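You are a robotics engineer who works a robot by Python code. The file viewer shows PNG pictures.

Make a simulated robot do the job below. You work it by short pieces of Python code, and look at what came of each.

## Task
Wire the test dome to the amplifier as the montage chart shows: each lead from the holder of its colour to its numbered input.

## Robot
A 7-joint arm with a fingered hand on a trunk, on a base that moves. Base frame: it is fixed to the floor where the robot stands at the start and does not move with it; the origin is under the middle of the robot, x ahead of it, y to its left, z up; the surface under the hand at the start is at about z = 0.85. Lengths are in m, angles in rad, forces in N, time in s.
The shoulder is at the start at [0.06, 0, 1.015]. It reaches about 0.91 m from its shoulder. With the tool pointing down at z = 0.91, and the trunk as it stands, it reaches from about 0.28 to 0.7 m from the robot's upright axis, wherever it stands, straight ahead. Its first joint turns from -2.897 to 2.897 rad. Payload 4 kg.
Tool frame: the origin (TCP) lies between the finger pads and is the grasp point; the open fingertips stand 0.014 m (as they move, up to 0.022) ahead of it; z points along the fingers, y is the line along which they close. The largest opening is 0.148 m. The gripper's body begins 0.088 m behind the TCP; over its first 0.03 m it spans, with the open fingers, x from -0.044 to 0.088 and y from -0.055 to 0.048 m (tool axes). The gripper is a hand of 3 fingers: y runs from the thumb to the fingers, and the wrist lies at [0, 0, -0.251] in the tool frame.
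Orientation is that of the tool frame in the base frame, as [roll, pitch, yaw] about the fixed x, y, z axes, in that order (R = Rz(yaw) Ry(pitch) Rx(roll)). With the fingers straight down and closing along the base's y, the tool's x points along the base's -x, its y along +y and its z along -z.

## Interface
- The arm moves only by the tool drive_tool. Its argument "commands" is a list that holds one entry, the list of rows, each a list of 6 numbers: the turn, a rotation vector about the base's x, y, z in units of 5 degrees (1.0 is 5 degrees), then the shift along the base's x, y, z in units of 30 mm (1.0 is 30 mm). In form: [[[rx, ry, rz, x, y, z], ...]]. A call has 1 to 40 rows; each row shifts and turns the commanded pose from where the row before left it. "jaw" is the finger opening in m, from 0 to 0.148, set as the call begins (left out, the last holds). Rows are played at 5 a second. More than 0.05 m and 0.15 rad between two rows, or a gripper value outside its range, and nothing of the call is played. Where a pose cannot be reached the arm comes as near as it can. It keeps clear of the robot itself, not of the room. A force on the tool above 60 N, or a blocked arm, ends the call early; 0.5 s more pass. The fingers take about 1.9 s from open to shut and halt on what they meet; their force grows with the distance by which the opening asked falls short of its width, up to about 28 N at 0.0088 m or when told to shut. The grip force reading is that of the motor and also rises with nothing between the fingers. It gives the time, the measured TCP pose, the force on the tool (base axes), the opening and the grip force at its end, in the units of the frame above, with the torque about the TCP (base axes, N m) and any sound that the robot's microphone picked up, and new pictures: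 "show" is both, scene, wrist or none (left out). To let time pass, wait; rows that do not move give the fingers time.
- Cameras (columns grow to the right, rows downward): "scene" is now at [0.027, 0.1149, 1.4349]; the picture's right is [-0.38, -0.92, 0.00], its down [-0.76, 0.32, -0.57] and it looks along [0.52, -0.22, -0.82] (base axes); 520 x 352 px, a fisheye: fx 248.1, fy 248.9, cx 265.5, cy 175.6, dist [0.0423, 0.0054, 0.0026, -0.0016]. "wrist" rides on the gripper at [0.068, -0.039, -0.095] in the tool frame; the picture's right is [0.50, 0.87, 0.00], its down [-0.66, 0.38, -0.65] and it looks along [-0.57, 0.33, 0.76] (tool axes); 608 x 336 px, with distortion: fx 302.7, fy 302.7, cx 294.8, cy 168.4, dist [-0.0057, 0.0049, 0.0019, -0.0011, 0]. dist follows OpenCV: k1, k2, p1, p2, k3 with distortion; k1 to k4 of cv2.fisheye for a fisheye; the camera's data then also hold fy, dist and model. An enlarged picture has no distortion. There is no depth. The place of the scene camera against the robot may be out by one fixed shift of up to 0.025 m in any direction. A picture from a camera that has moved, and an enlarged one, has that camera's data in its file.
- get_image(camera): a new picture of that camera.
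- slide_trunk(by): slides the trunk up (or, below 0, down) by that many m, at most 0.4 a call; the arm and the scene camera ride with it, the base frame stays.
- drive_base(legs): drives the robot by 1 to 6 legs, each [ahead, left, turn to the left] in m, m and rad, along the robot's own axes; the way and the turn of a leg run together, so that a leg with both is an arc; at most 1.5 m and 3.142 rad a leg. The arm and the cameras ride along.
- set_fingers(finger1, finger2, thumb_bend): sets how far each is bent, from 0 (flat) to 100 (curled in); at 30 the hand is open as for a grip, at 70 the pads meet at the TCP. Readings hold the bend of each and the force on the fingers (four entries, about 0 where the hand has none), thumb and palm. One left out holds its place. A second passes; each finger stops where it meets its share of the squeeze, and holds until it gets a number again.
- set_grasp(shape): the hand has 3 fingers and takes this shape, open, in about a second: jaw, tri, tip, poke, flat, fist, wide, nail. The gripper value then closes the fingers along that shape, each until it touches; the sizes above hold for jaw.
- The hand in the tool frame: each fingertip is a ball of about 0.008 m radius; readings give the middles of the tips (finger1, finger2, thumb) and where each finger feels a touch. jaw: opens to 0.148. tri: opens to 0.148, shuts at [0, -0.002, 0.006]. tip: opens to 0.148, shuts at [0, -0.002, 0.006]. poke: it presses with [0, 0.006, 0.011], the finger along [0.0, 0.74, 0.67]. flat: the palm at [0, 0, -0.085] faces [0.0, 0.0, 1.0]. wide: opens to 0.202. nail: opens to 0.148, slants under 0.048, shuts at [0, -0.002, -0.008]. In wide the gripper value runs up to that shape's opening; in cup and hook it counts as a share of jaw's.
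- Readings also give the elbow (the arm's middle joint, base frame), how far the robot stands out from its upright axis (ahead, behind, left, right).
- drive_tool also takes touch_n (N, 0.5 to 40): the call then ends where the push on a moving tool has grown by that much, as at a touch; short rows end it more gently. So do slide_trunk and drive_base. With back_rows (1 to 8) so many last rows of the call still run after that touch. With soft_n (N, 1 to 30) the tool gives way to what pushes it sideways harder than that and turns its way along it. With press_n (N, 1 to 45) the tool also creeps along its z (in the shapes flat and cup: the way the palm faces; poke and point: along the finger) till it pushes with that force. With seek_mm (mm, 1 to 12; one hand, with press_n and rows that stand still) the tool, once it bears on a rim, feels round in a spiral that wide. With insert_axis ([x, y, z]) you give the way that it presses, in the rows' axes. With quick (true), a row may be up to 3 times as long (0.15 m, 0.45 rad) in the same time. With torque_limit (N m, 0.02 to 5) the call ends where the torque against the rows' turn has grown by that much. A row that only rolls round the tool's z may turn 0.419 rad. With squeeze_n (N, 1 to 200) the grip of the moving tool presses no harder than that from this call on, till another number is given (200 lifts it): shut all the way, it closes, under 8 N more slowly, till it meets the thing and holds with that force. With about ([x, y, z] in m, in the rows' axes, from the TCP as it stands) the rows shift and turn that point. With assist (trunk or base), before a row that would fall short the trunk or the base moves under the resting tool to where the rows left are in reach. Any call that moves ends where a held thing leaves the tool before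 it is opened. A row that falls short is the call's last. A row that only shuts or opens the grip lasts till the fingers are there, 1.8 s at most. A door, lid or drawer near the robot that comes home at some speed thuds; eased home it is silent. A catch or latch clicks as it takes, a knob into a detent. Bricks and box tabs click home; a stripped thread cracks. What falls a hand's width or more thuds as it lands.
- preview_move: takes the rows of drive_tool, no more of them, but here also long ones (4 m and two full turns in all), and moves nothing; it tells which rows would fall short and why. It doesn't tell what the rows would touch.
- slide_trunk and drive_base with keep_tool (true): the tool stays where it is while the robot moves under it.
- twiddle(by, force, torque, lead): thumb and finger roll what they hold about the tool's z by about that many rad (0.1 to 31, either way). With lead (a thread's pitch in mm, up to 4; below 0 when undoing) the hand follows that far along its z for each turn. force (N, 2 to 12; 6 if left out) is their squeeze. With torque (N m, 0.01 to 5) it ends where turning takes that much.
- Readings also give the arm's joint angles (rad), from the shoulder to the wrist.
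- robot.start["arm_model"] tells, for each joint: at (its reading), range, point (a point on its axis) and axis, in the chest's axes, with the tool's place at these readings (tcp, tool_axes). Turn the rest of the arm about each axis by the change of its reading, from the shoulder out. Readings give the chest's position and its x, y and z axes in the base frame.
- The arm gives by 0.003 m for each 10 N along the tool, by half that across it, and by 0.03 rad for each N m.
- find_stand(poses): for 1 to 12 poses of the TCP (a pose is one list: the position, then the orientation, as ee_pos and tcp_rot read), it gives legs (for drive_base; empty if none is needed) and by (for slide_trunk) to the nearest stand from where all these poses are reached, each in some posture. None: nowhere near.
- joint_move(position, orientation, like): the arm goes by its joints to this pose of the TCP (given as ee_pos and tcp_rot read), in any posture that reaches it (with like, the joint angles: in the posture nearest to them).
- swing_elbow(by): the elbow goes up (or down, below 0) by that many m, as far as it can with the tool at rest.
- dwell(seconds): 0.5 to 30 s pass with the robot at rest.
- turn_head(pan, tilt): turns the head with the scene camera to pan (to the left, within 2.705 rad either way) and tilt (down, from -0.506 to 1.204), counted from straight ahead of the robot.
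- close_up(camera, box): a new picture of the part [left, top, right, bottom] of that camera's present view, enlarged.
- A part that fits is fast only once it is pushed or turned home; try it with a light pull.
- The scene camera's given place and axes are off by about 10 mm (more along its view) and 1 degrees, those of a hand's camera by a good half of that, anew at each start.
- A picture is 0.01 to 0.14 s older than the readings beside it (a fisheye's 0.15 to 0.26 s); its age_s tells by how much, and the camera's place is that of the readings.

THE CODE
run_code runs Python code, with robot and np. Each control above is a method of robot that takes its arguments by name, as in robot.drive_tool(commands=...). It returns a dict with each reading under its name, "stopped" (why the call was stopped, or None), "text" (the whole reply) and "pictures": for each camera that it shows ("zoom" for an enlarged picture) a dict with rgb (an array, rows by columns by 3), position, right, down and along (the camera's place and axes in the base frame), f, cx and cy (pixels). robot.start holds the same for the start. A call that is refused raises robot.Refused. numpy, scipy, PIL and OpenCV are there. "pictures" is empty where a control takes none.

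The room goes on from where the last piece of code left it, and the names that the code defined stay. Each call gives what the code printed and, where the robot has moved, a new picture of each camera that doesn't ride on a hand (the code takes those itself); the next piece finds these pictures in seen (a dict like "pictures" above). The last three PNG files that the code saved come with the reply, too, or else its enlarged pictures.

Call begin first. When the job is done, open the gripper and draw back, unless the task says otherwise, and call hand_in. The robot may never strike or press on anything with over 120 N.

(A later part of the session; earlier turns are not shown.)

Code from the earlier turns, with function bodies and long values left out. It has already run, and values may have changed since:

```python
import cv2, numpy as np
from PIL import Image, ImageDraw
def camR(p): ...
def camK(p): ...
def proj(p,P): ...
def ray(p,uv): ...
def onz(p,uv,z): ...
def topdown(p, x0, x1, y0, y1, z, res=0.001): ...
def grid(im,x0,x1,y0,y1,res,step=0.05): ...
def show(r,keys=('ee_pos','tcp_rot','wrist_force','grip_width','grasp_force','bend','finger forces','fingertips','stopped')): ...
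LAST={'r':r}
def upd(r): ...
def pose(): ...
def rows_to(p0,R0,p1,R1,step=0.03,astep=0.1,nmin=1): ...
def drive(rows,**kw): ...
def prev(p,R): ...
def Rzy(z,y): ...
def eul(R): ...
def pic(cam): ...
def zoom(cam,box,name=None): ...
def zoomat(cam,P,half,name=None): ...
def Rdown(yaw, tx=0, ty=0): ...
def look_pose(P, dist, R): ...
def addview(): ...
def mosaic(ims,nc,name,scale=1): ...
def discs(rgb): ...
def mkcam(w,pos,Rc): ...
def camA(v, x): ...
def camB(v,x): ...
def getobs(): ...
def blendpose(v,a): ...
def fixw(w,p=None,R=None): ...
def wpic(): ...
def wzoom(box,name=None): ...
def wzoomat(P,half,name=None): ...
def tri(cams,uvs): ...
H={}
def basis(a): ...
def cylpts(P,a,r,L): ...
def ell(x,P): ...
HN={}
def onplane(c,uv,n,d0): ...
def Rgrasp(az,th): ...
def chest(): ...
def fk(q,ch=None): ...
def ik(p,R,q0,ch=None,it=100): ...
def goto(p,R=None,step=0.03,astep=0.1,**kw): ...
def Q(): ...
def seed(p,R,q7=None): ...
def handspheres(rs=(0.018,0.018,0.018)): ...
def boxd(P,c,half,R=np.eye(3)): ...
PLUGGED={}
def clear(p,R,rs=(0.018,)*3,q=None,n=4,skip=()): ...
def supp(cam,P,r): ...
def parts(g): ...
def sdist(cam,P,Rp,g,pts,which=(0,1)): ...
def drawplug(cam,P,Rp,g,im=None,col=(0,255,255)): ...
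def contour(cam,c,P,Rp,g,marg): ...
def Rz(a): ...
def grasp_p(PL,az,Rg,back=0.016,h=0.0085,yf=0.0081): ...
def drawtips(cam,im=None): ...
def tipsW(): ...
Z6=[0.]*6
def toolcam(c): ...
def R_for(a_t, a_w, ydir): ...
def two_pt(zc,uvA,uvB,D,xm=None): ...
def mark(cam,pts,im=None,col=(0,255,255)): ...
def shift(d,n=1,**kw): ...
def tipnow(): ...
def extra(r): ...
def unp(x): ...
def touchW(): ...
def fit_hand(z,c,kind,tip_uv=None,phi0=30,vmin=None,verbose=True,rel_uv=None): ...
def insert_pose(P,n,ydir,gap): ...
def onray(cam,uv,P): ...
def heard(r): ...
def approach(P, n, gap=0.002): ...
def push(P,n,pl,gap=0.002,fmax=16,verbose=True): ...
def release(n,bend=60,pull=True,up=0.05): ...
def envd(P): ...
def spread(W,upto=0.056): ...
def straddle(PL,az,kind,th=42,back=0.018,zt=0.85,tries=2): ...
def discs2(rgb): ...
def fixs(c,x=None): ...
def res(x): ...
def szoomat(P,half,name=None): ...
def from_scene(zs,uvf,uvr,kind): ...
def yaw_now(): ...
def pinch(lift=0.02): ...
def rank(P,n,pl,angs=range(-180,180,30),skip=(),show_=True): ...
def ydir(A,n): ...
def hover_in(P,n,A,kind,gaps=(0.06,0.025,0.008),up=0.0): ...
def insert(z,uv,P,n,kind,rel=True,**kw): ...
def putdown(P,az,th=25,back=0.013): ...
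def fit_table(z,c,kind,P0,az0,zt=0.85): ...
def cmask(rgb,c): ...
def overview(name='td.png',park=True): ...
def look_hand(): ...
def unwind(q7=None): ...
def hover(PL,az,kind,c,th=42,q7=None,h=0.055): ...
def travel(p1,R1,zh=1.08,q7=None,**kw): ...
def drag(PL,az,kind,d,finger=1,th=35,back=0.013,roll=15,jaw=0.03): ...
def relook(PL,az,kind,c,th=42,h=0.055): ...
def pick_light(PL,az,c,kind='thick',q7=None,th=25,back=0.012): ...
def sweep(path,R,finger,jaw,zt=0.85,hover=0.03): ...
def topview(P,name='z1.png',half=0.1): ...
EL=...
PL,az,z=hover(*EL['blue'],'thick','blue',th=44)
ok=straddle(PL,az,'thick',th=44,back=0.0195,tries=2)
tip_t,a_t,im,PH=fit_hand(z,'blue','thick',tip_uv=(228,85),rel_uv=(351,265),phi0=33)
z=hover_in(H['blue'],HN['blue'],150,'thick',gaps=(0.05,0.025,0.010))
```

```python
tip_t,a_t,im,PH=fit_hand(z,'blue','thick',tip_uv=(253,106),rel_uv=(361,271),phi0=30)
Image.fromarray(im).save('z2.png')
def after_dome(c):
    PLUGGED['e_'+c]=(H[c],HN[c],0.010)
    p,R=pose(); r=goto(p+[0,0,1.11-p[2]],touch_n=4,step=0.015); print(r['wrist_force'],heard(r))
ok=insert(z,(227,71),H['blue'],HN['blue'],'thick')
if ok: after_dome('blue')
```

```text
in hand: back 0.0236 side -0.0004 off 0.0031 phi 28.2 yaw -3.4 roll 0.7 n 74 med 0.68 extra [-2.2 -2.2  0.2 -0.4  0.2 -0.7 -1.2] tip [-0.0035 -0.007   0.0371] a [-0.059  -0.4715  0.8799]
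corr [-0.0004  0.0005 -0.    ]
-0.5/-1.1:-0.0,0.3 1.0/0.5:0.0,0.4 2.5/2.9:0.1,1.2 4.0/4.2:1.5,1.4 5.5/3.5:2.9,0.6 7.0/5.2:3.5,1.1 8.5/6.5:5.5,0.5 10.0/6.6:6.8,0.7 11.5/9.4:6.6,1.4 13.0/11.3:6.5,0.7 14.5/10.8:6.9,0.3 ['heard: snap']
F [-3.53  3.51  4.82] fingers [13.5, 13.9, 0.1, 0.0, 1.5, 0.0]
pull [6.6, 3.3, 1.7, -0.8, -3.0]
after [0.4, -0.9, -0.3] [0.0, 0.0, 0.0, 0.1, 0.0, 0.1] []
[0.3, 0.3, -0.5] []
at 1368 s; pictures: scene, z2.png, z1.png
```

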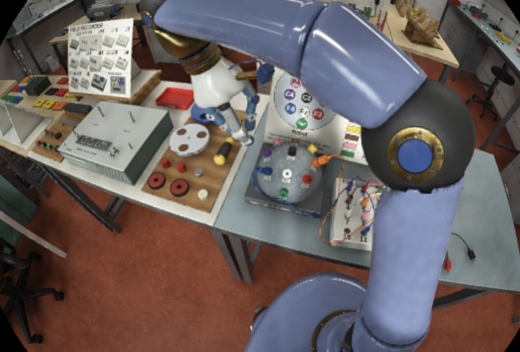

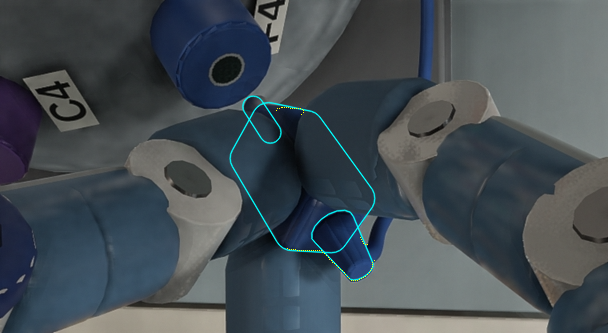

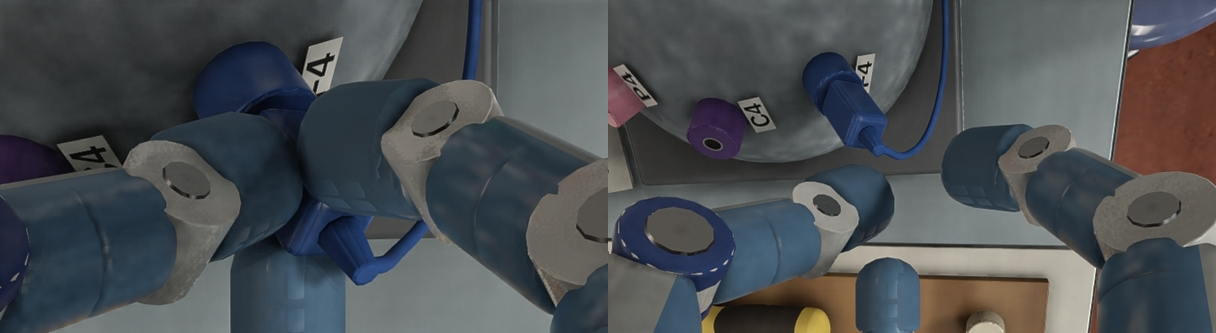

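```python
travel(np.array([0.33,0.25,1.14]),Rdown(np.radians(110)),zh=1.13,jaw=0.06); unwind()
upd(robot.turn_head(pan=-0.2,tilt=0.95))
PL,az,z=hover(*EL['pink'],'thick','pink',th=44,q7=-2)
```

```text
q [ 0.574 -0.094  0.316  1.646  0.024  1.588 -2.18 ] elbow [0.0213, 0.336, 1.3483] [(0.2085, 'p_yellow', 'f1tip')]
[(0.0619, 'chart', 'forearm'), (0.129, 'amp', 'forearm')]
q [ 0.304  0.55   0.044  1.698 -1.129  0.569 -1.518] elbow [0.2072, 0.2652, 1.2785] [(0.0903, 'chart', 'palm')]
fit pink thick [ 0.5945  0.0275 -0.9846] inl 190 n 193 med 0.29
at 1381 s; pictures: scene, z1.png
```

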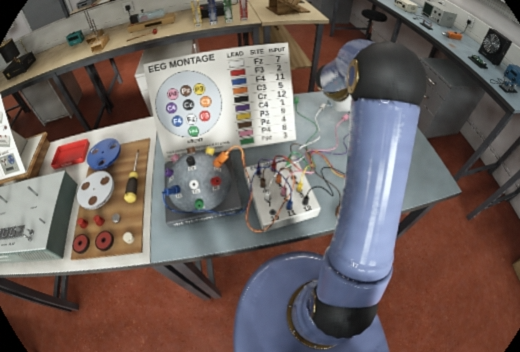

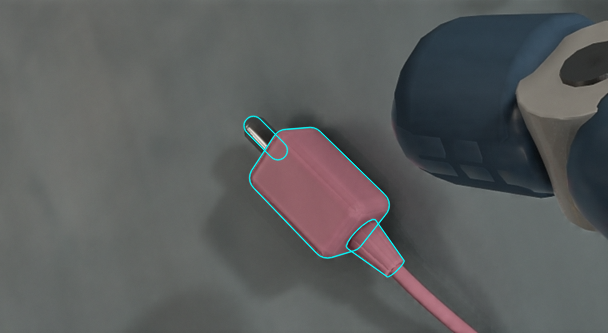

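```python
ok=straddle(PL,az,'thick',th=44,back=0.0185,tries=2)
if ok and pinch():
    p,R=pose(); goto(p+[-0.03,0.03,0.09],step=0.015)
    goto([0.47,0.12,1.10],Rdown(np.radians(110)),step=0.02,astep=0.08)
    r=goto([0.41,0.28,1.2],Rdown(np.radians(70)),step=0.02,astep=0.1); print(r['wrist_force'])
    r=goto([0.41,0.46,1.18],Rdown(np.radians(20)),step=0.02,astep=0.1); print(Q(),r['wrist_force'])
    z=look_hand()
```

```text
[0.5668 0.0342 0.8592 0.598  0.0552 0.8594] [0.9, 1.1, 0.0, 0.0, 0.1, 0.0] [[0.5713, 0.0317, 0.8503], [0.5974, 0.0497, 0.8503], None]
STOPPED stopped in row 3: the force on the tool changed by as much as was asked; the commanded pose now lies on the row's line, as far along as the tool got
[0.5689 0.0356 0.8575 0.5971 0.0545 0.858 ] [1.0, 1.3, 0.0, 0.0, 0.1, 0.1] [[0.5739, 0.0336, 0.849], [0.5955, 0.049, 0.85], None]
pinch [1.5, 1.4] [[0.576, 0.0339, 0.8509], [0.5943, 0.0465, 0.8505], None]
STOPPED stopped in row 3: the held thing left the tool; the commanded pose is now the measured one
lift [0.0, 0.1] None
LOST
at 1390 s; pictures: scene
```

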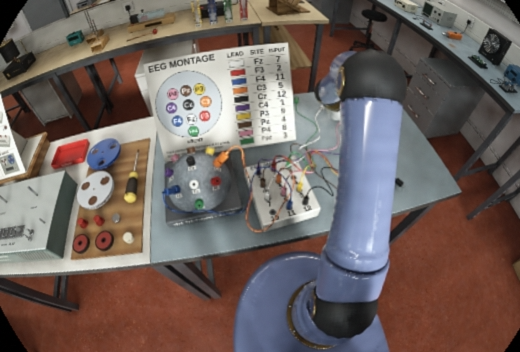

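```python
def pinch(lift=0.02):
    for k in range(3):
        r=upd(robot.set_fingers(finger1=72,finger2=72)); t=touchW(); print('pinch',r['finger forces'][:2],t)
        if t and t[0] and t[1] and min(t[0][2],t[1][2])>0.8535: break
        shift([0,0,0.0007])
    r=shift([0,0,lift],5); print('lift',r['finger forces'][:2],r.get('touch'))
    if min(r['finger forces'][:2])<0.5: print('LOST'); return False
    za=wzoom([205,70,385,200])
    r=drive([Z6]*3,jaw=0.0,squeeze_n=10); r=upd(robot.dwell(seconds=3)); print('closed',r['finger forces'],r['fingertips'],r.get('touch'))
    zb=wzoom([205,70,385,200]); mosaic([za['rgb'],zb['rgb']],2,'z2.png')
    return True
drive([Z6],jaw=0.034); shift([0,0,0.02],3)
PL,az,z=relook(PL,az,'thick','pink',th=44)
ok=straddle(PL,az,'thick',th=44,back=0.0185,tries=2)
if ok and pinch():
    p,R=pose(); goto(p+[-0.03,0.03,0.09],step=0.015)
    goto([0.47,0.12,1.10],Rdown(np.radians(110)),step=0.02,astep=0.08)
    r=goto([0.41,0.28,1.2],Rdown(np.radians(70)),step=0.02,astep=0.1); print(r['wrist_force'])
    r=goto([0.41,0.46,1.18],Rdown(np.radians(20)),step=0.02,astep=0.1); print(Q(),r['wrist_force'])
    z=look_hand()
```

```text
fit pink thick [ 0.5947  0.0241 -0.9902] inl 163 n 165 med 0.26
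[0.5671 0.0313 0.8585 0.5995 0.0538 0.86  ] [0.8, 0.4, 0.0, 0.1, 0.0, 0.1] [[0.5717, 0.0293, 0.8495], [0.5983, 0.0466, 0.8503], None]
[0.5691 0.0314 0.8589 0.5973 0.0494 0.8592] [0.7, 0.5, 0.0, 0.1, 0.1, 0.0] [[0.5736, 0.0308, 0.8501], [0.5958, 0.0444, 0.8497], None]
pinch [2.2, 1.7] [[0.5769, 0.031, 0.8521], [0.5944, 0.0433, 0.8523], None]
pinch [1.8, 2.4] [[0.5787, 0.0348, 0.86], [0.5923, 0.0422, 0.857], None]
lift [1.7, 1.6] [[0.0066, 0.0071, 0.008], [-0.0078, 0.0063, 0.0085], None]
closed [12.1, 12.0, 0.1, 0.0, 3.8, 0.0] [[0.0126, 0.0064, 0.0071], [-0.0129, 0.006, 0.0071], [0.0, -0.0068, 0.0046]] [[0.0083, 0.006, 0.0065], [-0.0066, 0.0057, 0.0077], [-0.0003, -0.0009, 0.0078]]
[-0.2, 0.8, 0.4]
[-0.044  0.237  0.375  1.143 -0.077  1.77   0.044] [-0.8, -0.7, -0.1]
hold [12.6, 12.7, 0.1, 0.1, 2.4, 0.0] [0.08, 0.01, 0.15]
at 1419 s; pictures: scene, z2.png, z1.png
```

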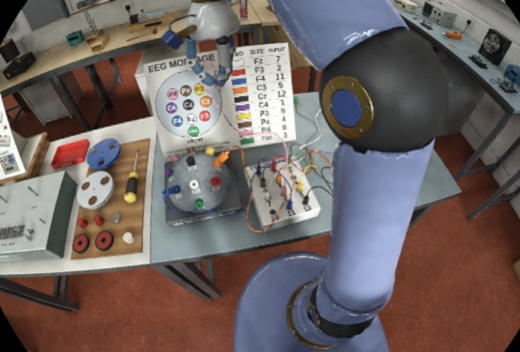

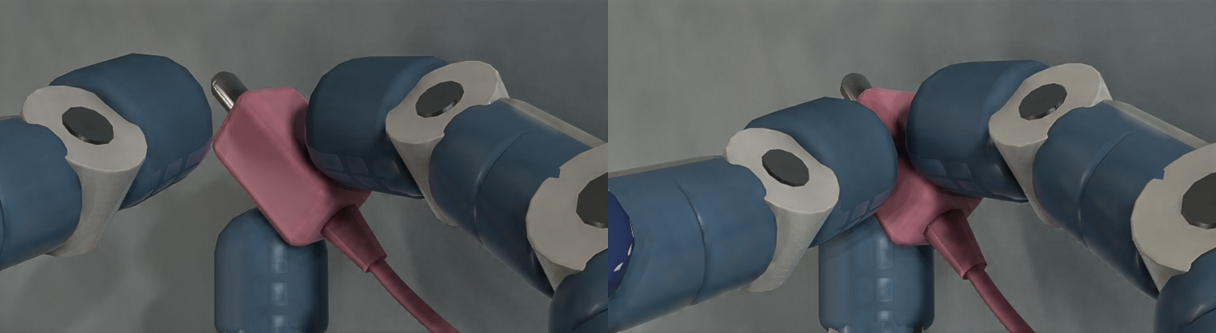

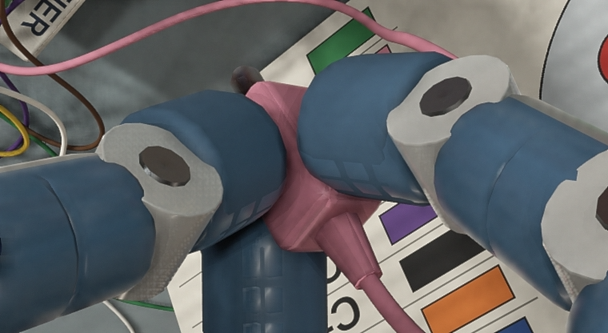

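```python
tip_t,a_t,im,PH=fit_hand(z,'pink','thick',tip_uv=(245,78),rel_uv=(367,277),phi0=30)
Image.fromarray(im).save('z2.png')
rank(H['pink'],HN['pink'],0.010,angs=range(-60,91,30),skip=('h_pink',))
```

```text
in hand: back 0.0205 side -0.0001 off 0.0028 phi 31.7 yaw 1.5 roll 2.8 n 115 med 0.69 extra [-0.5  1.   0.7 -0.4  1.1  0.   1.1] tip [ 0.0008 -0.007   0.0336] a [ 0.0254 -0.5246  0.851 ]
-60 ik 0.136 q [-0.9  1.4 -0.2  0.  -0.6  2.   1.2] [(0.0012, 'e_blue', 'forearm'), (0.021, 'dome', 'thtip'), (0.0248, 'h_blue', 'forearm')]
-30 ik 0.076 q [-0.9  1.2 -0.2  0.3 -0.5  2.   0.9] [(0.0168, 'h_purple', 'thdip'), (0.0209, 'dome', 'thtip'), (0.0387, 'h_brown', 'f2tip')]
0 ik 0.000 q [-0.8  0.9 -0.   0.9 -0.4  1.8  0.6] [(0.0186, 'h_purple', 'thdip'), (0.0209, 'dome', 'thtip'), (0.0355, 'h_brown', 'f2tip')]
30 ik 0.000 q [-0.7  0.7 -0.   1.  -0.2  1.6  0.1] [(0.0209, 'dome', 'thtip'), (0.0299, 'h_purple', 'thd'), (0.0347, 'h_brown', 'f2tip')]
60 ik 0.000 q [-0.6  0.8  0.   0.9  0.   1.7 -0.4] [(0.0208, 'dome', 'thtip'), (0.0246, 'h_brown', 'thdip'), (0.0354, 'h_purple', 'f1tip')]
90 ik 0.000 q [-0.5  1.   0.   0.6  0.2  2.  -0.9] [(0.0153, 'h_brown', 'thdip'), (0.0208, 'dome', 'thtip'), (0.037, 'h_purple', 'f1tip')]
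at 1419 s; pictures: z2.png
```

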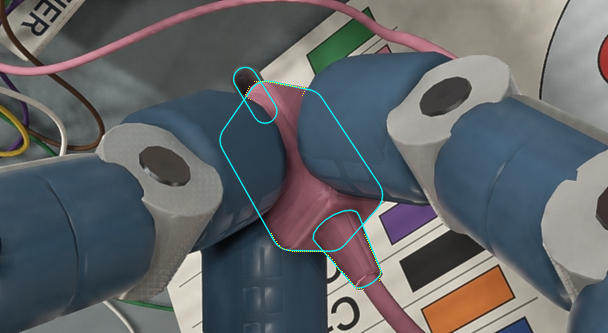

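```python
r=upd(robot.drive_base(legs=[[0,0.10,0]])); print(r['robot x, y, heading'],r['stopped'])
upd(robot.turn_head(pan=0.0,tilt=0.95))
for P_ in ([0.48,0.56,1.10],[0.49,0.62,1.04]):
    R=Rdown(np.radians(15)); print(clear(np.array(P_),R,q=ik(np.array(P_),R,Q())[0],n=2)); r=goto(P_,R,step=0.015); print(r['wrist_force'])
z=hover_in(H['pink'],HN['pink'],15,'thick',gaps=(0.04,0.025,0.010))
szoomat([0.42,0.55,0.96],50,'z2.png');
```

```text
[-0.0501, 0.4275, -0.001] None
[(0.1141, 'h_brown', 'thtip'), (0.1173, 'h_black', 'thtip')]
[-0.2, 0.0, 0.2]
[(0.0723, 'h_pink', 'thtip'), (0.0766, 'h_brown', 'thtip')]
[-0.3, -0.1, 0.4]
q [-0.461  0.597  0.262  1.264 -0.487  1.588  0.382] F [0.05, -0.03, 0.26] [12.5, 12.5, 0.1, 0.0, 1.8, 0.0]
pred [[239.0069  60.8318]]
at 1431 s; pictures: scene, z1.png, z2.png
```

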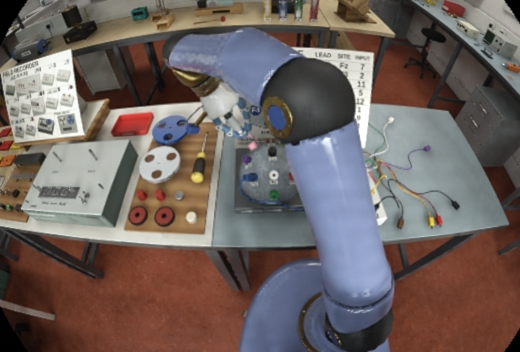

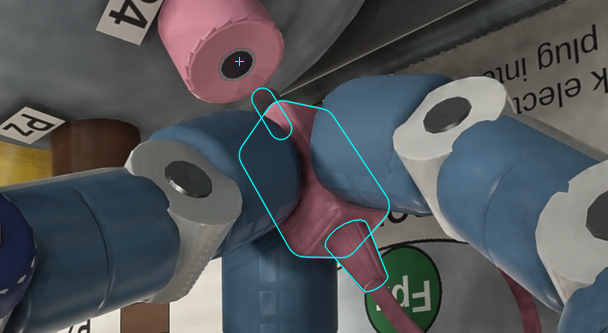

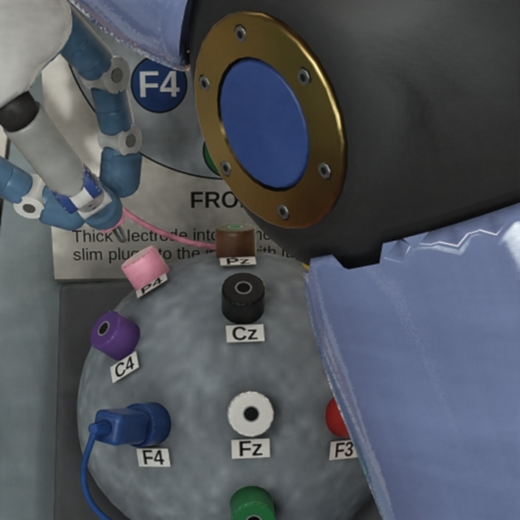

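```python
ok=insert(z,(236,65),H['pink'],HN['pink'],'thick',up=0.04)
if ok:
    PLUGGED['e_pink']=(H['pink'],HN['pink'],0.010)
    p,R=pose(); r=goto(p+[-0.03,-0.02,0.07],touch_n=4,step=0.015); print(r['wrist_force'],heard(r))
    travel(np.array([0.33,0.25,1.14]),Rdown(np.radians(0)),zh=1.13,jaw=0.06)
    r=upd(robot.drive_base(legs=[[0,-0.12,0]])); print(r['robot x, y, heading'],r['stopped']); unwind()
    def overview2(name='td.png'):
        travel(np.array([0.2,-0.08,1.13]),Rdown(np.radians(-60)),zh=1.12)
        upd(robot.turn_head(pan=-0.2,tilt=0.95))
        tiles=[szoomat(P,hf) for P,hf in (([0.35,0.48,0.92],68),([0.34,0.12,0.85],62),([0.58,0.12,0.85],55))]
        mosaic([t['rgb'] for t in tiles],3,name); return tiles
    ov=overview2()
```

```text
corr [ 0.0002 -0.0006  0.0007]
-0.5/-0.4:0.1,0.3 1.0/0.1:-0.3,0.5 2.5/1.8:0.4,0.5 4.0/4.1:2.2,0.3 5.5/4.5:3.2,0.5 7.0/4.9:3.3,0.5 8.5/6.7:5.6,0.5 10.0/7.6:6.3,1.1 11.5/10.1:6.1,0.8 13.0/11.2:5.9,1.1 ['heard: snap']
F [2.82 3.94 3.49] fingers [14.3, 13.7, 0.0, 0.1, 1.7, 0.0]
pull [4.6, 3.4, -0.2, -1.7]
after [-0.8, 0.4, -0.6] [0.0, 0.0, 0.1, 0.1, 0.0, 0.0] []
[0.0, 0.2, 0.0] []
q [ 0.323  0.017 -0.178  1.529  0.     1.593 -0.504] elbow [0.0495, 0.4057, 1.347] [(0.2083, 'p_yellow', 'f1tip')]
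[-0.0476, 0.3062, -0.0] None
q [ 0.702  0.246 -0.527  1.307  0.119  1.62  -0.157] elbow [0.0876, 0.218, 1.331] [(0.3656, 'p_black', 'forearm')]
at 1461 s; pictures: scene, z1.png, td.png
```

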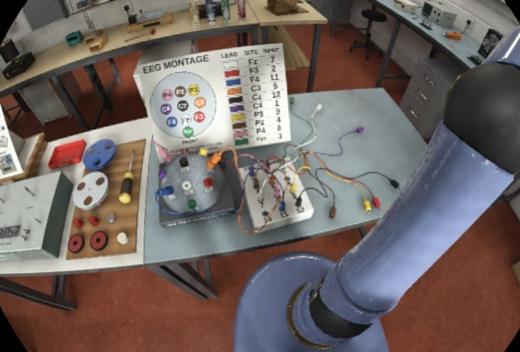

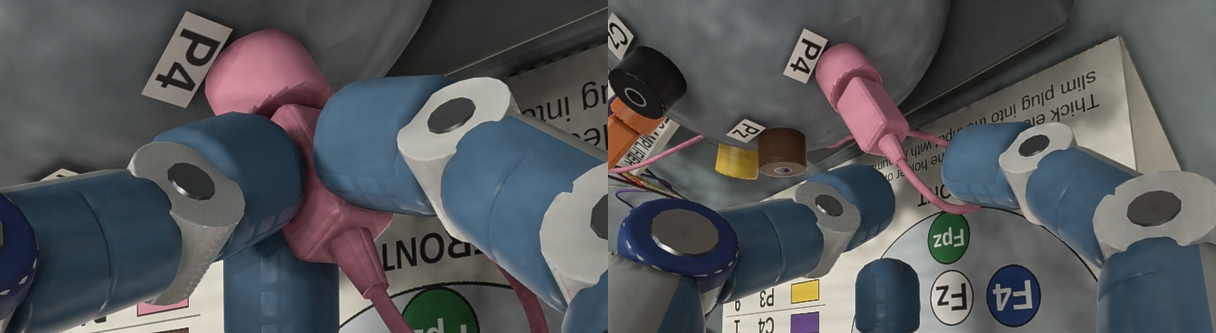

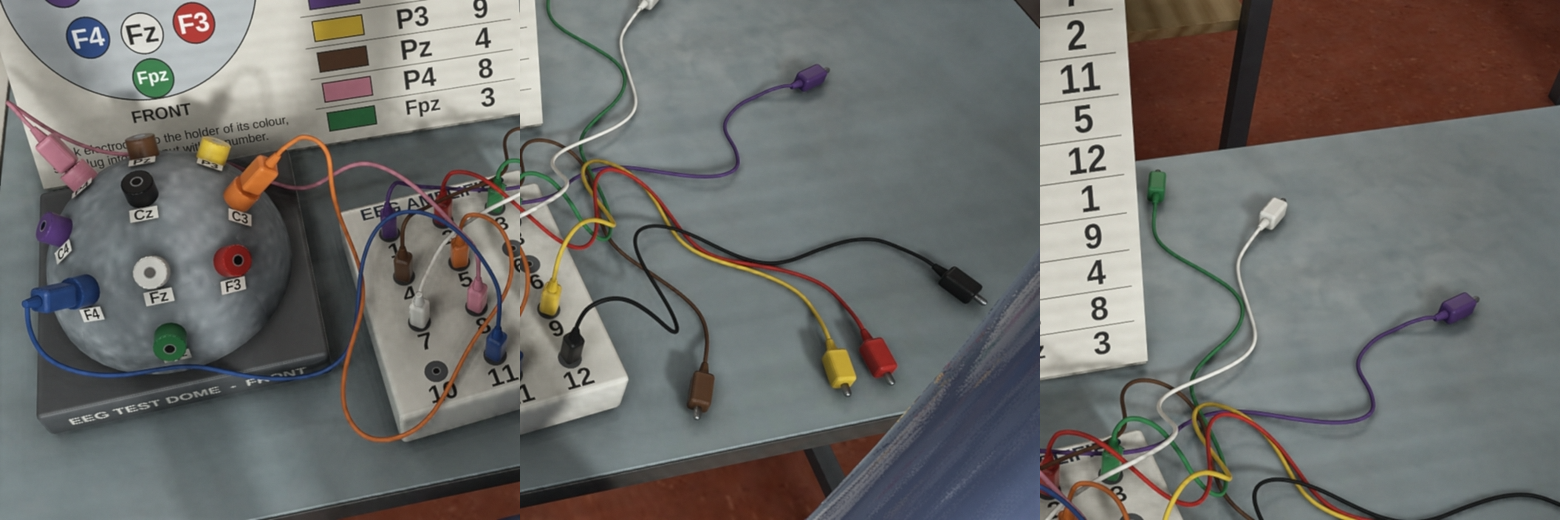

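```python
keep=dict(PLUGGED); order=['black','white','red','yellow','green','brown','purple']
for c in order:
    row=[]
    for A in range(-180,180,30):
        pi_,Ri=insert_pose(H[c],HN[c],ydir(A,HN[c]),-0.010)
        cl_=clear(pi_,Ri,rs=(0.014,0.014,0.006),skip=('h_'+c,),n=1)[0]
        row.append('%d:%.0f/%.0f'%(A,cl_[0]*1000,np.degrees(np.arccos(-Ri[2,2]))))
    print(c,' '.join(row)); PLUGGED['e_'+c]=(H[c],HN[c],0.010)
PLUGGED.clear(); PLUGGED.update(keep)
PL,az,z=hover(*EL['black'],'thick','black',th=44)
```

```text
black -180:19/32 -150:20/32 -120:20/32 -90:20/31 -60:20/31 -30:20/31 0:20/31 30:20/32 60:20/32 90:19/32 120:20/32 150:20/32
white -180:12/5 -150:21/14 -120:21/30 -90:5/44 -60:14/56 -30:21/64 0:15/68 30:20/66 60:21/60 90:18/49 120:21/35 150:21/20
red -180:9/35 -150:21/21 -120:20/18 -90:6/30 -60:11/45 -30:21/60 0:21/71 30:21/78 60:15/80 90:-4/75 120:-15/65 150:9/51
yellow -180:-42/72 -150:-41/62 -120:-52/49 -90:8/33 -60:21/19 -30:21/15 0:14/27 30:2/43 60:17/57 90:8/69 120:-62/76 150:-45/77
green -180:2/35 -150:13/39 -120:19/52 -90:21/67 -60:21/82 -30:15/93 0:2/98 30:2/96 60:-4/87 90:11/73 120:21/58 150:17/43
brown -180:-47/66 -150:-40/64 -120:-54/58 -90:1/47 -60:15/34 -30:21/19 0:9/4 30:20/14 60:18/29 90:2/43 120:-43/55 150:-47/63
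purple -180:4/48 -150:21/61 -120:21/69 -90:21/73 -60:21/71 -30:21/64 0:6/53 30:12/39 60:21/23 90:20/10 120:21/17 150:12/33
[(0.1698, 'chart', 'wrist'), (0.1867, 'amp', 'cam')]
q [ 0.274  0.59  -0.248  1.646 -0.508  1.391 -0.805] elbow [0.2158, 0.2406, 1.2723] [(0.1662, 'chart', 'forearm')]
fit black thick [ 0.2768 -0.0231 -2.6498] inl 148 n 169 med 0.90
at 1468 s; pictures: scene, z1.png
```

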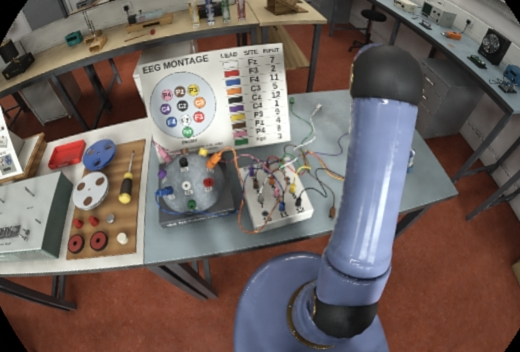

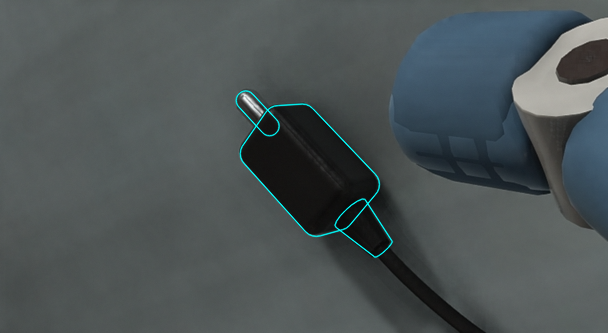

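```python
ok=straddle(PL,az,'thick',th=44,back=0.0185,tries=2)
if ok and pinch():
    p,R=pose(); goto(p+[0.02,0.04,0.09],step=0.015)
    goto([0.32,0.10,1.10],Rdown(np.radians(0)),step=0.02,astep=0.08)
    r=goto([0.33,0.28,1.2],Rdown(np.radians(-40)),step=0.02,astep=0.1); print(r['wrist_force'])
    r=goto([0.37,0.45,1.18],Rdown(np.radians(-85)),step=0.02,astep=0.1); print(Q(),r['wrist_force'])
    z=look_hand()
```

```text
STOPPED stopped in row 11: the force on the tool changed by as much as was asked; the commanded pose now lies on the row's line, as far along as the tool got
[ 0.2839  0.0035  0.8578  0.3027 -0.0303  0.8577] [0.0, 0.7, 0.0, 0.1, 0.0, 0.1] [None, [0.2978, -0.0298, 0.8489], None]
STOPPED stopped in row 3: the force on the tool changed by as much as was asked; the commanded pose now lies on the row's line, as far along as the tool got
[ 0.2852  0.0007  0.8586  0.3009 -0.0282  0.8592] [0.7, 1.3, 0.1, 0.0, 0.0, 0.1] [[0.2839, -0.0033, 0.8498], [0.2951, -0.0268, 0.8501], None]
pinch [1.2, 1.8] [[0.286, -0.0087, 0.8596], [0.2929, -0.023, 0.857], None]
lift [1.1, 1.0] [[0.0077, 0.0079, 0.0072], [-0.0069, 0.0078, 0.0068], None]
closed [11.0, 10.9, 0.1, 0.0, 3.7, 0.0] [[0.0131, 0.0071, 0.0055], [-0.012, 0.0059, 0.0059], [0.0005, -0.005, 0.0047]] [[0.0072, 0.0071, 0.0059], [-0.0071, 0.0058, 0.0057], [0.0001, 0.0003, 0.0073]]
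[-0.2, -0.1, -0.3]
[-0.136  0.117  0.278  1.285 -0.03   1.745  1.885] [-0.7, -0.4, -0.6]
hold [11.4, 11.5, 0.0, 0.1, 1.5, 0.0] [0.04, -0.04, 0.09]
at 1494 s; pictures: scene, z2.png, z1.png
```

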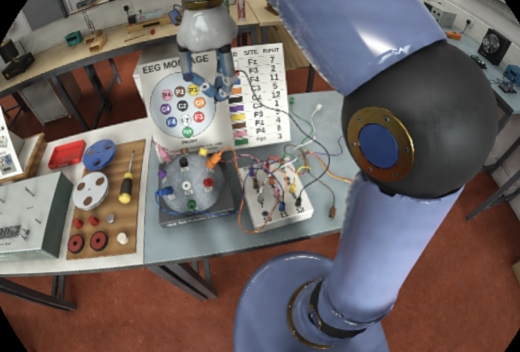

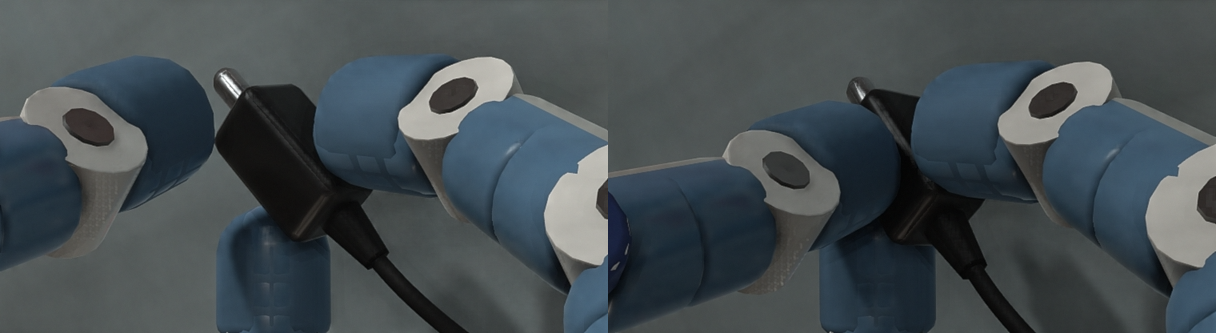

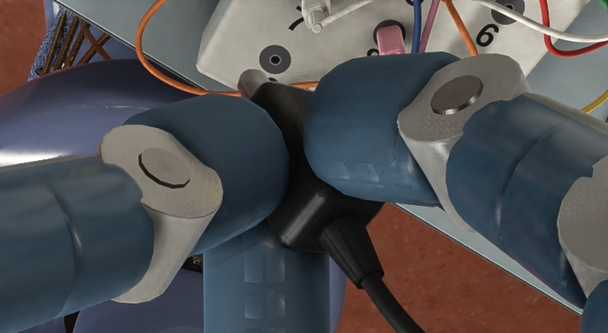

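```python
tip_t,a_t,im,PH=fit_hand(z,'black','thick',tip_uv=(251,82),rel_uv=(369,276),phi0=30)
Image.fromarray(im).save('z2.png')
z=hover_in(H['black'],HN['black'],-85,'thick',gaps=(0.06,0.025,0.010))
```

```text
in hand: back 0.0210 side -0.0006 off 0.0037 phi 29.4 yaw 0.2 roll 1.4 n 99 med 1.12 extra [-3.6  0.1  0.4 -0.5  3.  -1.1  1.4] tip [-0.0001 -0.0055  0.0345] a [ 0.0028 -0.4902  0.8716]
q [-0.611  0.581  0.319  1.208 -0.517  1.763  2.388] F [-0.11, -0.07, -0.36] [12.0, 11.9, 0.0, 0.0, 1.8, 0.0]
pred [[236.0919  61.0712]]
at 1500 s; pictures: scene, z2.png, z1.png
```

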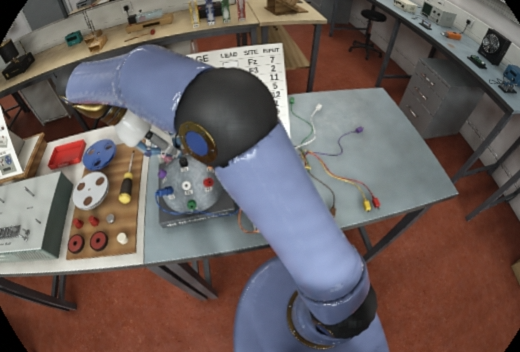

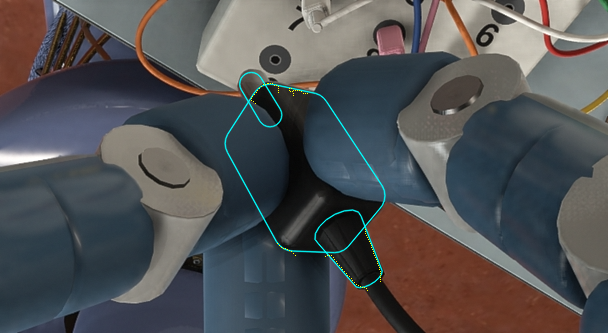

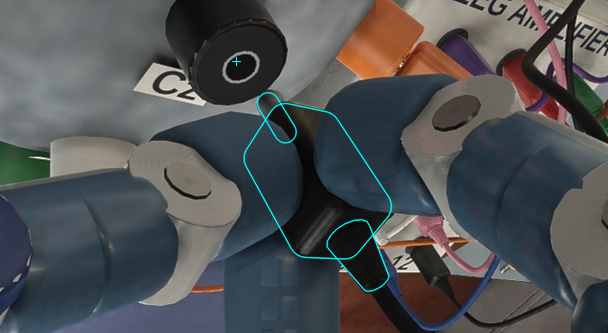

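```python
H['black']=H['black']+[0,0,0.0013]
ok=insert(z,(240,66),H['black'],HN['black'],'thick')
if ok:
    PLUGGED['e_black']=(H['black'],HN['black'],0.010)
    p,R=pose(); r=goto(p+[-0.02,0.0,0.07],touch_n=4,step=0.015); print(r['wrist_force'],heard(r))
    travel(np.array([0.33,0.25,1.17]),Rdown(np.radians(0)),zh=1.16,jaw=0.06); unwind()
    ov=overview2()
```

```text
corr [ 0.     -0.0002  0.0002]
-0.5/0.5:-0.4,0.2 1.0/1.2:-0.7,0.6 2.5/3.4:0.1,0.4 4.0/2.6:2.2,1.0 5.5/5.7:2.4,0.2 7.0/6.8:4.2,0.6 8.5/6.5:4.9,0.2 10.0/7.1:7.2,0.7 11.5/8.6:8.0,0.7 13.0/10.8:6.7,1.0 ['heard: snap']
F [-0.81 -0.5   6.71] fingers [12.7, 13.9, 0.0, 0.0, 1.2, 0.0]
pull [3.4, 0.9, -1.3]
after [-0.6, -0.1, 0.7] [0.0, 0.0, 0.1, 0.0, 0.0, 0.1] []
[0.1, 0.0, 0.0] []
q [-0.246 -0.089 -0.372  1.546 -0.037  1.684 -0.127] elbow [0.0182, 0.2939, 1.3509] [(0.2371, 'p_yellow', 'f1tip')]
q [ 0.408  0.328 -0.972  1.306  0.271  1.648 -0.291] elbow [0.1156, 0.2273, 1.3231] [(0.3461, 'p_black', 'forearm')]
at 1530 s; pictures: scene, z1.png, td.png
```

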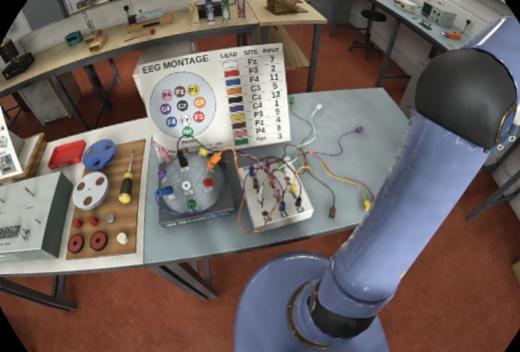

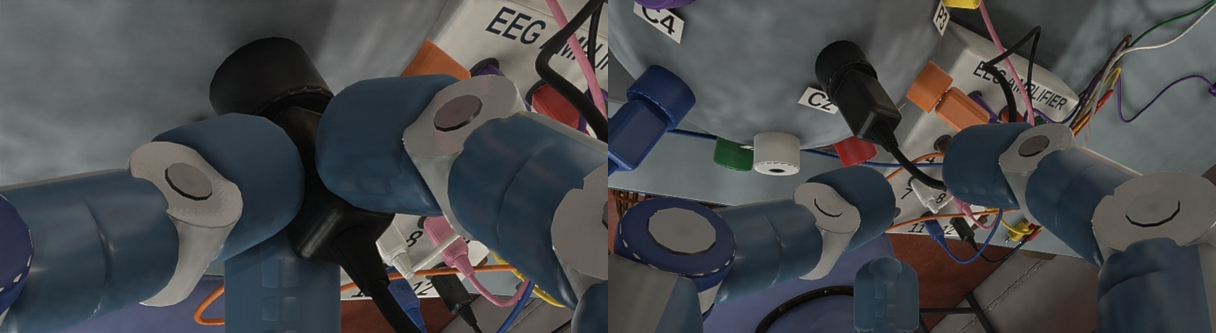

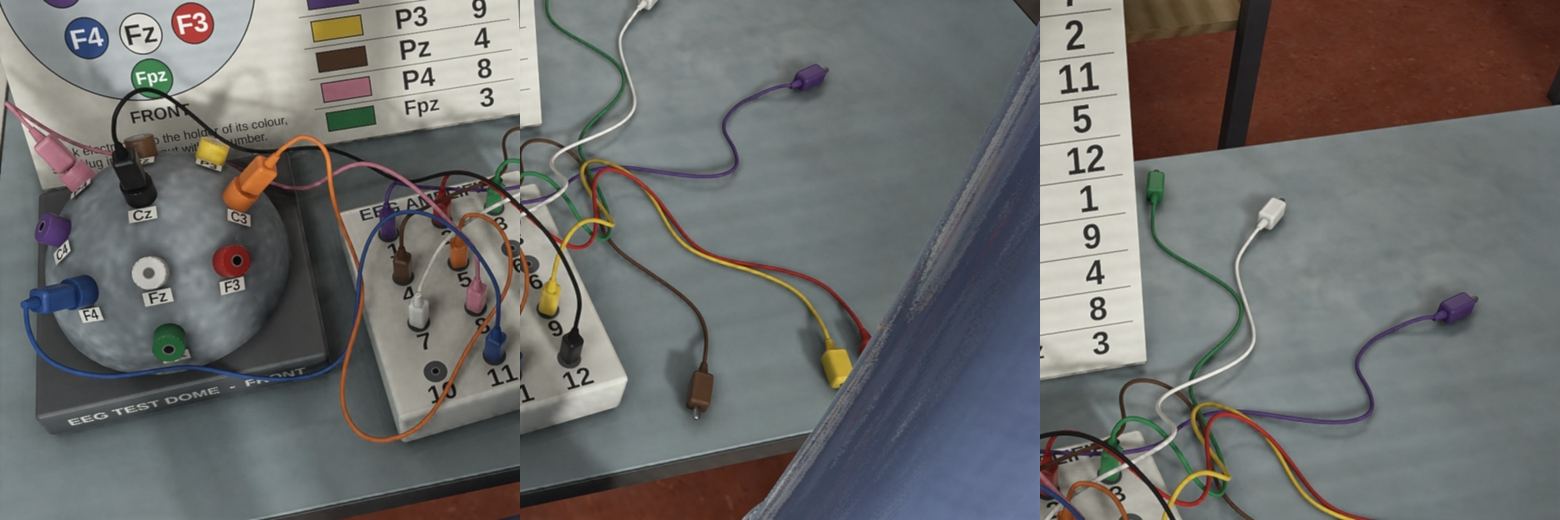

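```python
for c in ('white','green'):
    P_,a_=EL[c]
    for th in (36,44,50):
        for da in (0,0.15):
            Rg=Rgrasp(a_+da,np.radians(th)); pg=grasp_p(P_,a_+da,Rg,back=0.018,h=0.009)
            for dy in (0,-0.17,-0.3):
                cp,cR=chest(); ch=(cp+[0,dy,0],cR)
                w_=pg-0.251*Rg[:,2]-ch[0]-[0.06,0,0]
                q,e,pts=ik(pg,Rg,[-np.arctan2(w_[1],w_[0]),0.6,0,1.5,-0.5,0.6,-2],ch)
                L=handspheres((0.02,)*3); P=pg+np.array([l[1] for l in L])@Rg.T; rad=np.array([l[2] for l in L])
                ts=np.linspace(0,1,10); P=np.vstack([P,pts[3]*ts[:,None]+pts[5]*(1-ts[:,None])]); rad=np.r_[rad,0.065+0.02*ts]
                print(c,th,da,dy,'%.3f'%e,'%.3f'%(envd(P)['chart']-rad).min(),end=' | ')
            print()
```

```text
white 36 0 0 0.000 0.014 | white 36 0 -0.17 0.000 0.014 | white 36 0 -0.3 0.000 0.014 | 
white 36 0.15 0 0.000 0.036 | white 36 0.15 -0.17 0.000 0.036 | white 36 0.15 -0.3 0.000 0.036 | 
white 44 0 0 0.000 0.010 | white 44 0 -0.17 0.000 0.010 | white 44 0 -0.3 0.000 0.010 | 
white 44 0.15 0 0.000 0.033 | white 44 0.15 -0.17 0.000 0.033 | white 44 0.15 -0.3 0.000 0.033 | 
white 50 0 0 0.000 0.005 | white 50 0 -0.17 0.000 0.005 | white 50 0 -0.3 0.000 0.005 | 
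white 50 0.15 0 0.000 0.029 | white 50 0.15 -0.17 0.000 0.029 | white 50 0.15 -0.3 0.000 0.029 | 
green 36 0 0 0.000 -0.018 | green 36 0 -0.17 0.000 -0.018 | green 36 0 -0.3 0.000 -0.018 | 
green 36 0.15 0 0.000 0.002 | green 36 0.15 -0.17 0.000 0.002 | green 36 0.15 -0.3 0.000 0.002 | 
green 44 0 0 0.000 -0.017 | green 44 0 -0.17 0.000 -0.017 | green 44 0 -0.3 0.000 -0.017 | 
green 44 0.15 0 0.000 0.003 | green 44 0.15 -0.17 0.000 0.003 | green 44 0.15 -0.3 0.000 0.003 | 
green 50 0 0 0.000 -0.020 | green 50 0 -0.17 0.000 -0.020 | green 50 0 -0.3 0.000 -0.020 | 
green 50 0.15 0 0.000 0.002 | green 50 0.15 -0.17 0.000 0.002 | green 50 0.15 -0.3 0.000 0.002 |
at 1530 s; pictures: none, as the robot has not moved
```

```python
P_,a_=EL['white']
PL,az,z=hover(P_,a_+0.15,'thick','white',th=42,q7=-2.3)
```

```text
[(0.034, 'chart', 'neck'), (0.1397, 'amp', 'forearm')]
q [-0.058  0.621 -0.384  1.607 -0.284  0.288 -2.435] elbow [0.2356, 0.3066, 1.2647] [(0.049, 'chart', 'palm')]
fit white thick [ 0.6669  0.0903 -0.8103] inl 194 n 201 med 0.94
at 1542 s; pictures: scene, z1.png
```

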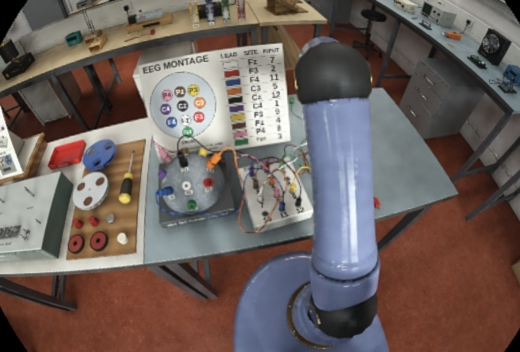

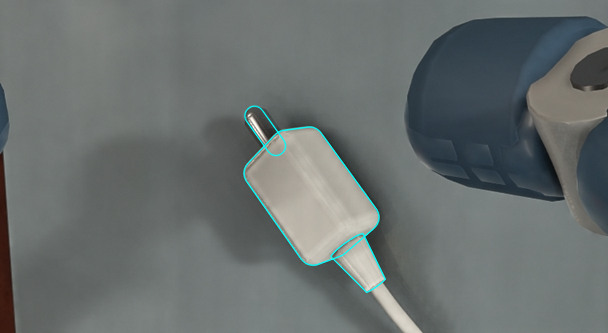

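```python
def skew(PL,az,da,back=0.0185):
    u=lambda a:np.array([np.cos(a),np.sin(a),0]); return PL-back*u(az)+back*u(az+da),az+da
def carry(way):
    for P_,y in way:
        r=goto(P_,Rdown(np.radians(y)),step=0.02,astep=0.1,touch_n=3.5); print(np.round(r['ee_pos'],2),r['wrist_force'],heard(r),round(Q()[6],1))
        if r['stopped']: return False
    return True
P2,a2=skew(PL,az,0.10)
ok=straddle(P2,a2,'thick',th=42,back=0.0185,tries=1); print(clear(*pose(),q=Q(),n=1,skip=('table',)))
if ok and pinch():
    p,R=pose(); goto(p+[-0.05,-0.01,0.08],step=0.015)
    if carry((([0.50,0.11,1.06],115),([0.39,0.22,1.13],30),([0.31,0.37,1.15],-55),([0.27,0.48,1.10],-120))): z=look_hand()
```

```text
STOPPED stopped in row 11: the force on the tool changed by as much as was asked; the commanded pose now lies on the row's line, as far along as the tool got
[0.6406 0.092  0.859  0.6643 0.1207 0.8591] [1.5, 1.2, 0.0, 0.1, 0.0, 0.0] [[0.6457, 0.0926, 0.8502], [0.6655, 0.1161, 0.8498], None]
STOPPED stopped in row 3: the force on the tool changed by as much as was asked; the commanded pose now lies on the row's line, as far along as the tool got
[0.6431 0.0918 0.8588 0.6652 0.1164 0.8591] [1.0, 0.9, 0.1, 0.1, 0.0, 0.0] [[0.6477, 0.0912, 0.85], [0.6646, 0.1117, 0.8505], None]
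[(0.0225, 'chart', 'neck')]
pinch [1.9, 1.5] [[0.649, 0.0931, 0.8532], [0.6629, 0.1096, 0.8532], None]
pinch [3.1, 3.0] [[0.651, 0.098, 0.8598], [0.6607, 0.11, 0.859], None]
lift [3.0, 2.9] [[0.0051, 0.0062, 0.0076], [-0.0087, 0.0079, 0.0073], None]
closed [13.1, 12.8, 0.0, 0.0, 3.9, 0.0] [[0.0108, 0.0047, 0.0065], [-0.0139, 0.0062, 0.0062], [0.0008, -0.0057, 0.0041]] [[0.0061, 0.0056, 0.0069], [-0.0074, 0.0062, 0.0061], [-0.0005, -0.0018, 0.0078]]
[0.5  0.11 1.06] [-0.2, -0.6, 0.2] [] -2.5
[0.39 0.22 1.13] [0.3, 0.0, 0.0] [] -0.8
[0.31 0.37 1.15] [0.8, 0.1, -0.1] [] 1.2
[0.27 0.48 1.1 ] [-0.1, 0.3, 0.6] [] 2.6
hold [13.2, 13.0, 0.0, 0.0, 2.3, 0.0] [0.15, -0.05, 0.09]
at 1589 s; pictures: scene, z2.png, z1.png
```

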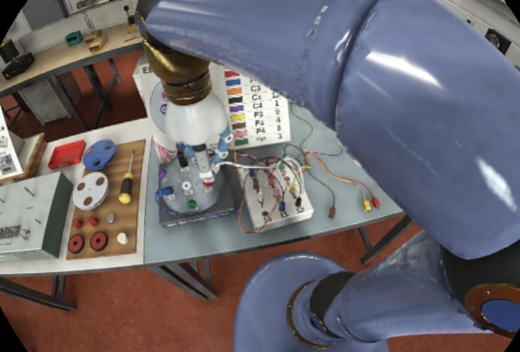

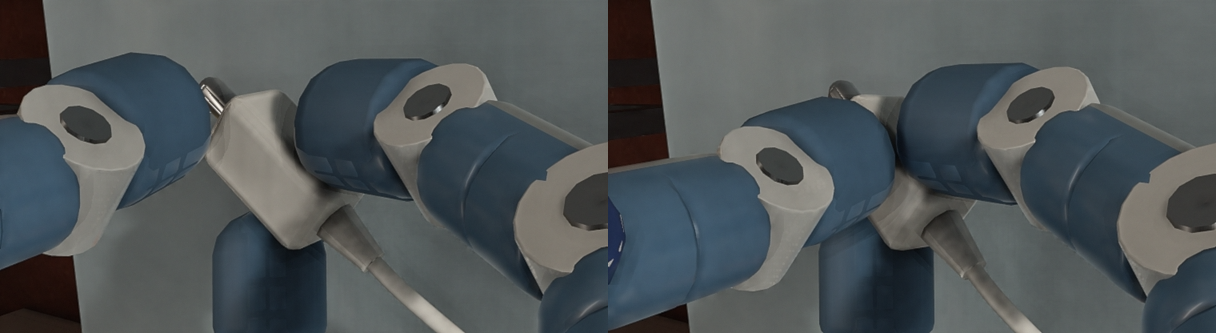

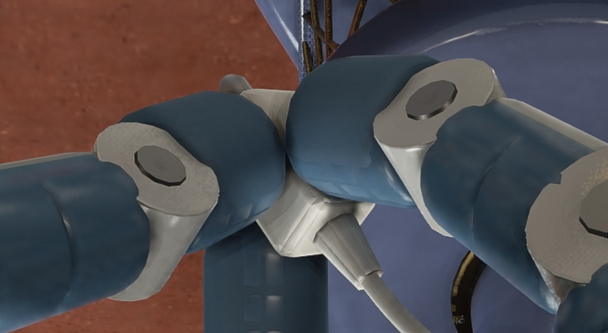

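```python
tip_t,a_t,im,PH=fit_hand(z,'white','thick',tip_uv=(232,86),rel_uv=(368,277),phi0=30)
Image.fromarray(im).save('z2.png')
rank(H['white'],HN['white'],0.010,angs=range(-150,-100,15),skip=('h_white',))
z=hover_in(H['white'],HN['white'],-125,'thick',gaps=(0.06,0.025,0.010))
```

```text
in hand: back 0.0199 side 0.0001 off 0.0042 phi 35.5 yaw -0.3 roll -2.3 n 83 med 0.45 extra [ 0.5 -0.2 -0.6  0.4 -0.4  1.6  1. ] tip [-0.0016 -0.0084  0.0335] a [-0.0055 -0.5806  0.8142]
-150 ik 0.000 q [-0.8  0.3 -0.   1.7 -0.3  1.3 -2.7] [(0.0208, 'dome', 'thtip'), (0.0214, 'e_black', 'thm'), (0.0257, 'h_black', 'thdip')]
-135 ik 0.000 q [-0.9  0.3  0.   1.7 -0.4  1.4 -2.8] [(0.0208, 'dome', 'thtip'), (0.0302, 'e_blue', 'thdip'), (0.0307, 'e_black', 'thdip')]
-120 ik 0.000 q [-1.   0.3  0.   1.7 -0.5  1.4 -2.9] [(0.0208, 'dome', 'thtip'), (0.0212, 'e_blue', 'thdip'), (0.0247, 'h_blue', 'thdip')]
-105 ik 0.000 q [-1.1  0.4  0.   1.7 -0.6  1.4 -3. ] [(0.0109, 'e_blue', 'thm'), (0.0191, 'h_blue', 'thdip'), (0.0208, 'dome', 'thtip')]
goto err [-0.0041 -0.0209  0.0127] 0.13225887153431495 ["out of reach, approached as far as the arm can: row 7 (row 7: the arm would meet the robot's body; short by 0.011 m and 0.07 rad)"]
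q [ 1.253 -0.681  1.798  1.691  0.14   1.351  2.873] F [-0.11, -0.5, -0.37] [13.3, 13.0, 0.0, 0.0, 1.8, 0.0]
pred [[224.3695  72.6275]]
at 1596 s; pictures: scene, z2.png, z1.png
```

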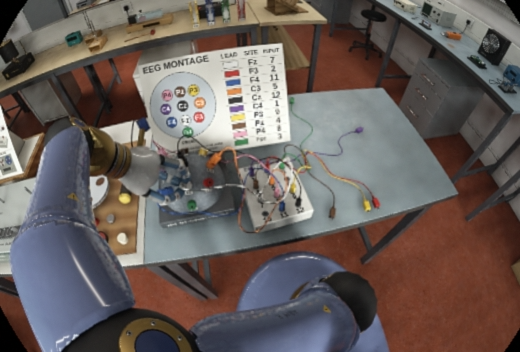

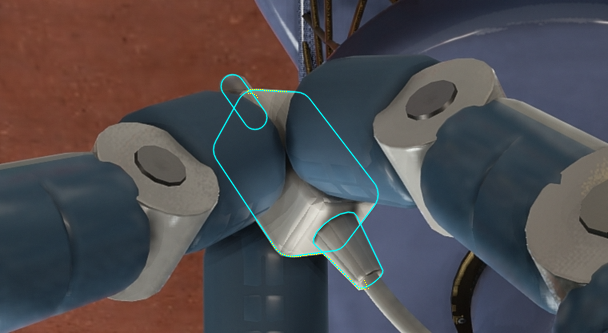

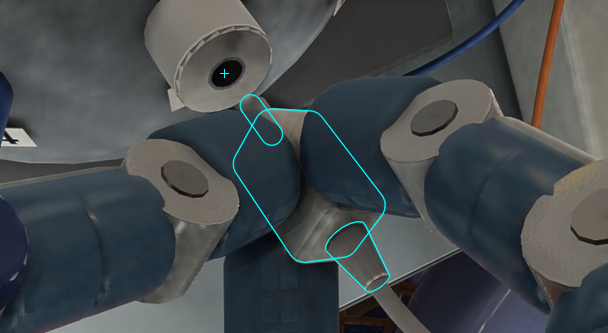

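```python
print(LAST['r']['elbow'],clear(*pose(),q=Q(),n=3,skip=('h_white',)))
ok=insert(z,(227,73),H['white'],HN['white'],'thick')
if ok:
    PLUGGED['e_white']=(H['white'],HN['white'],0.010)
    p,R=pose(); r=goto(p+[0,0.0,0.08],touch_n=4,step=0.015); print(r['wrist_force'],heard(r),Q(),r['elbow'],r['ee_pos'])
```

```text
[-0.0238, 0.5231, 1.2658] [(0.0299, 'e_blue', 'thdip'), (0.0328, 'dome', 'thtip'), (0.0372, 'h_blue', 'thd')]
corr [-0.0002 -0.0004  0.0002]
-0.5/-0.9:-0.3,0.1 1.0/1.4:-0.3,0.7 2.5/2.8:0.3,0.1 4.0/3.1:1.4,1.1 5.5/4.3:2.3,0.5 7.0/5.9:4.0,0.8 8.5/6.6:5.7,0.9 10.0/7.6:6.7,1.1 11.5/10.4:6.7,1.4 13.0/10.3:5.7,1.1 ['heard: snap']
F [-2.94  0.81  4.93] fingers [14.1, 14.6, 0.1, 0.0, 2.6, 0.0]
pull [4.9, 1.4, -0.7, -1.7]
after [0.5, 0.8, -0.2] [0.0, 0.0, 0.0, 0.0, 0.0, 0.0] []
[0.2, 1.5, 0.9] [] [ 1.216 -0.757  1.508  1.422  0.236  1.681  2.669] [-0.036, 0.5329, 1.259] [0.3007, 0.5698, 1.1141]
at 1616 s; pictures: scene, z1.png
```

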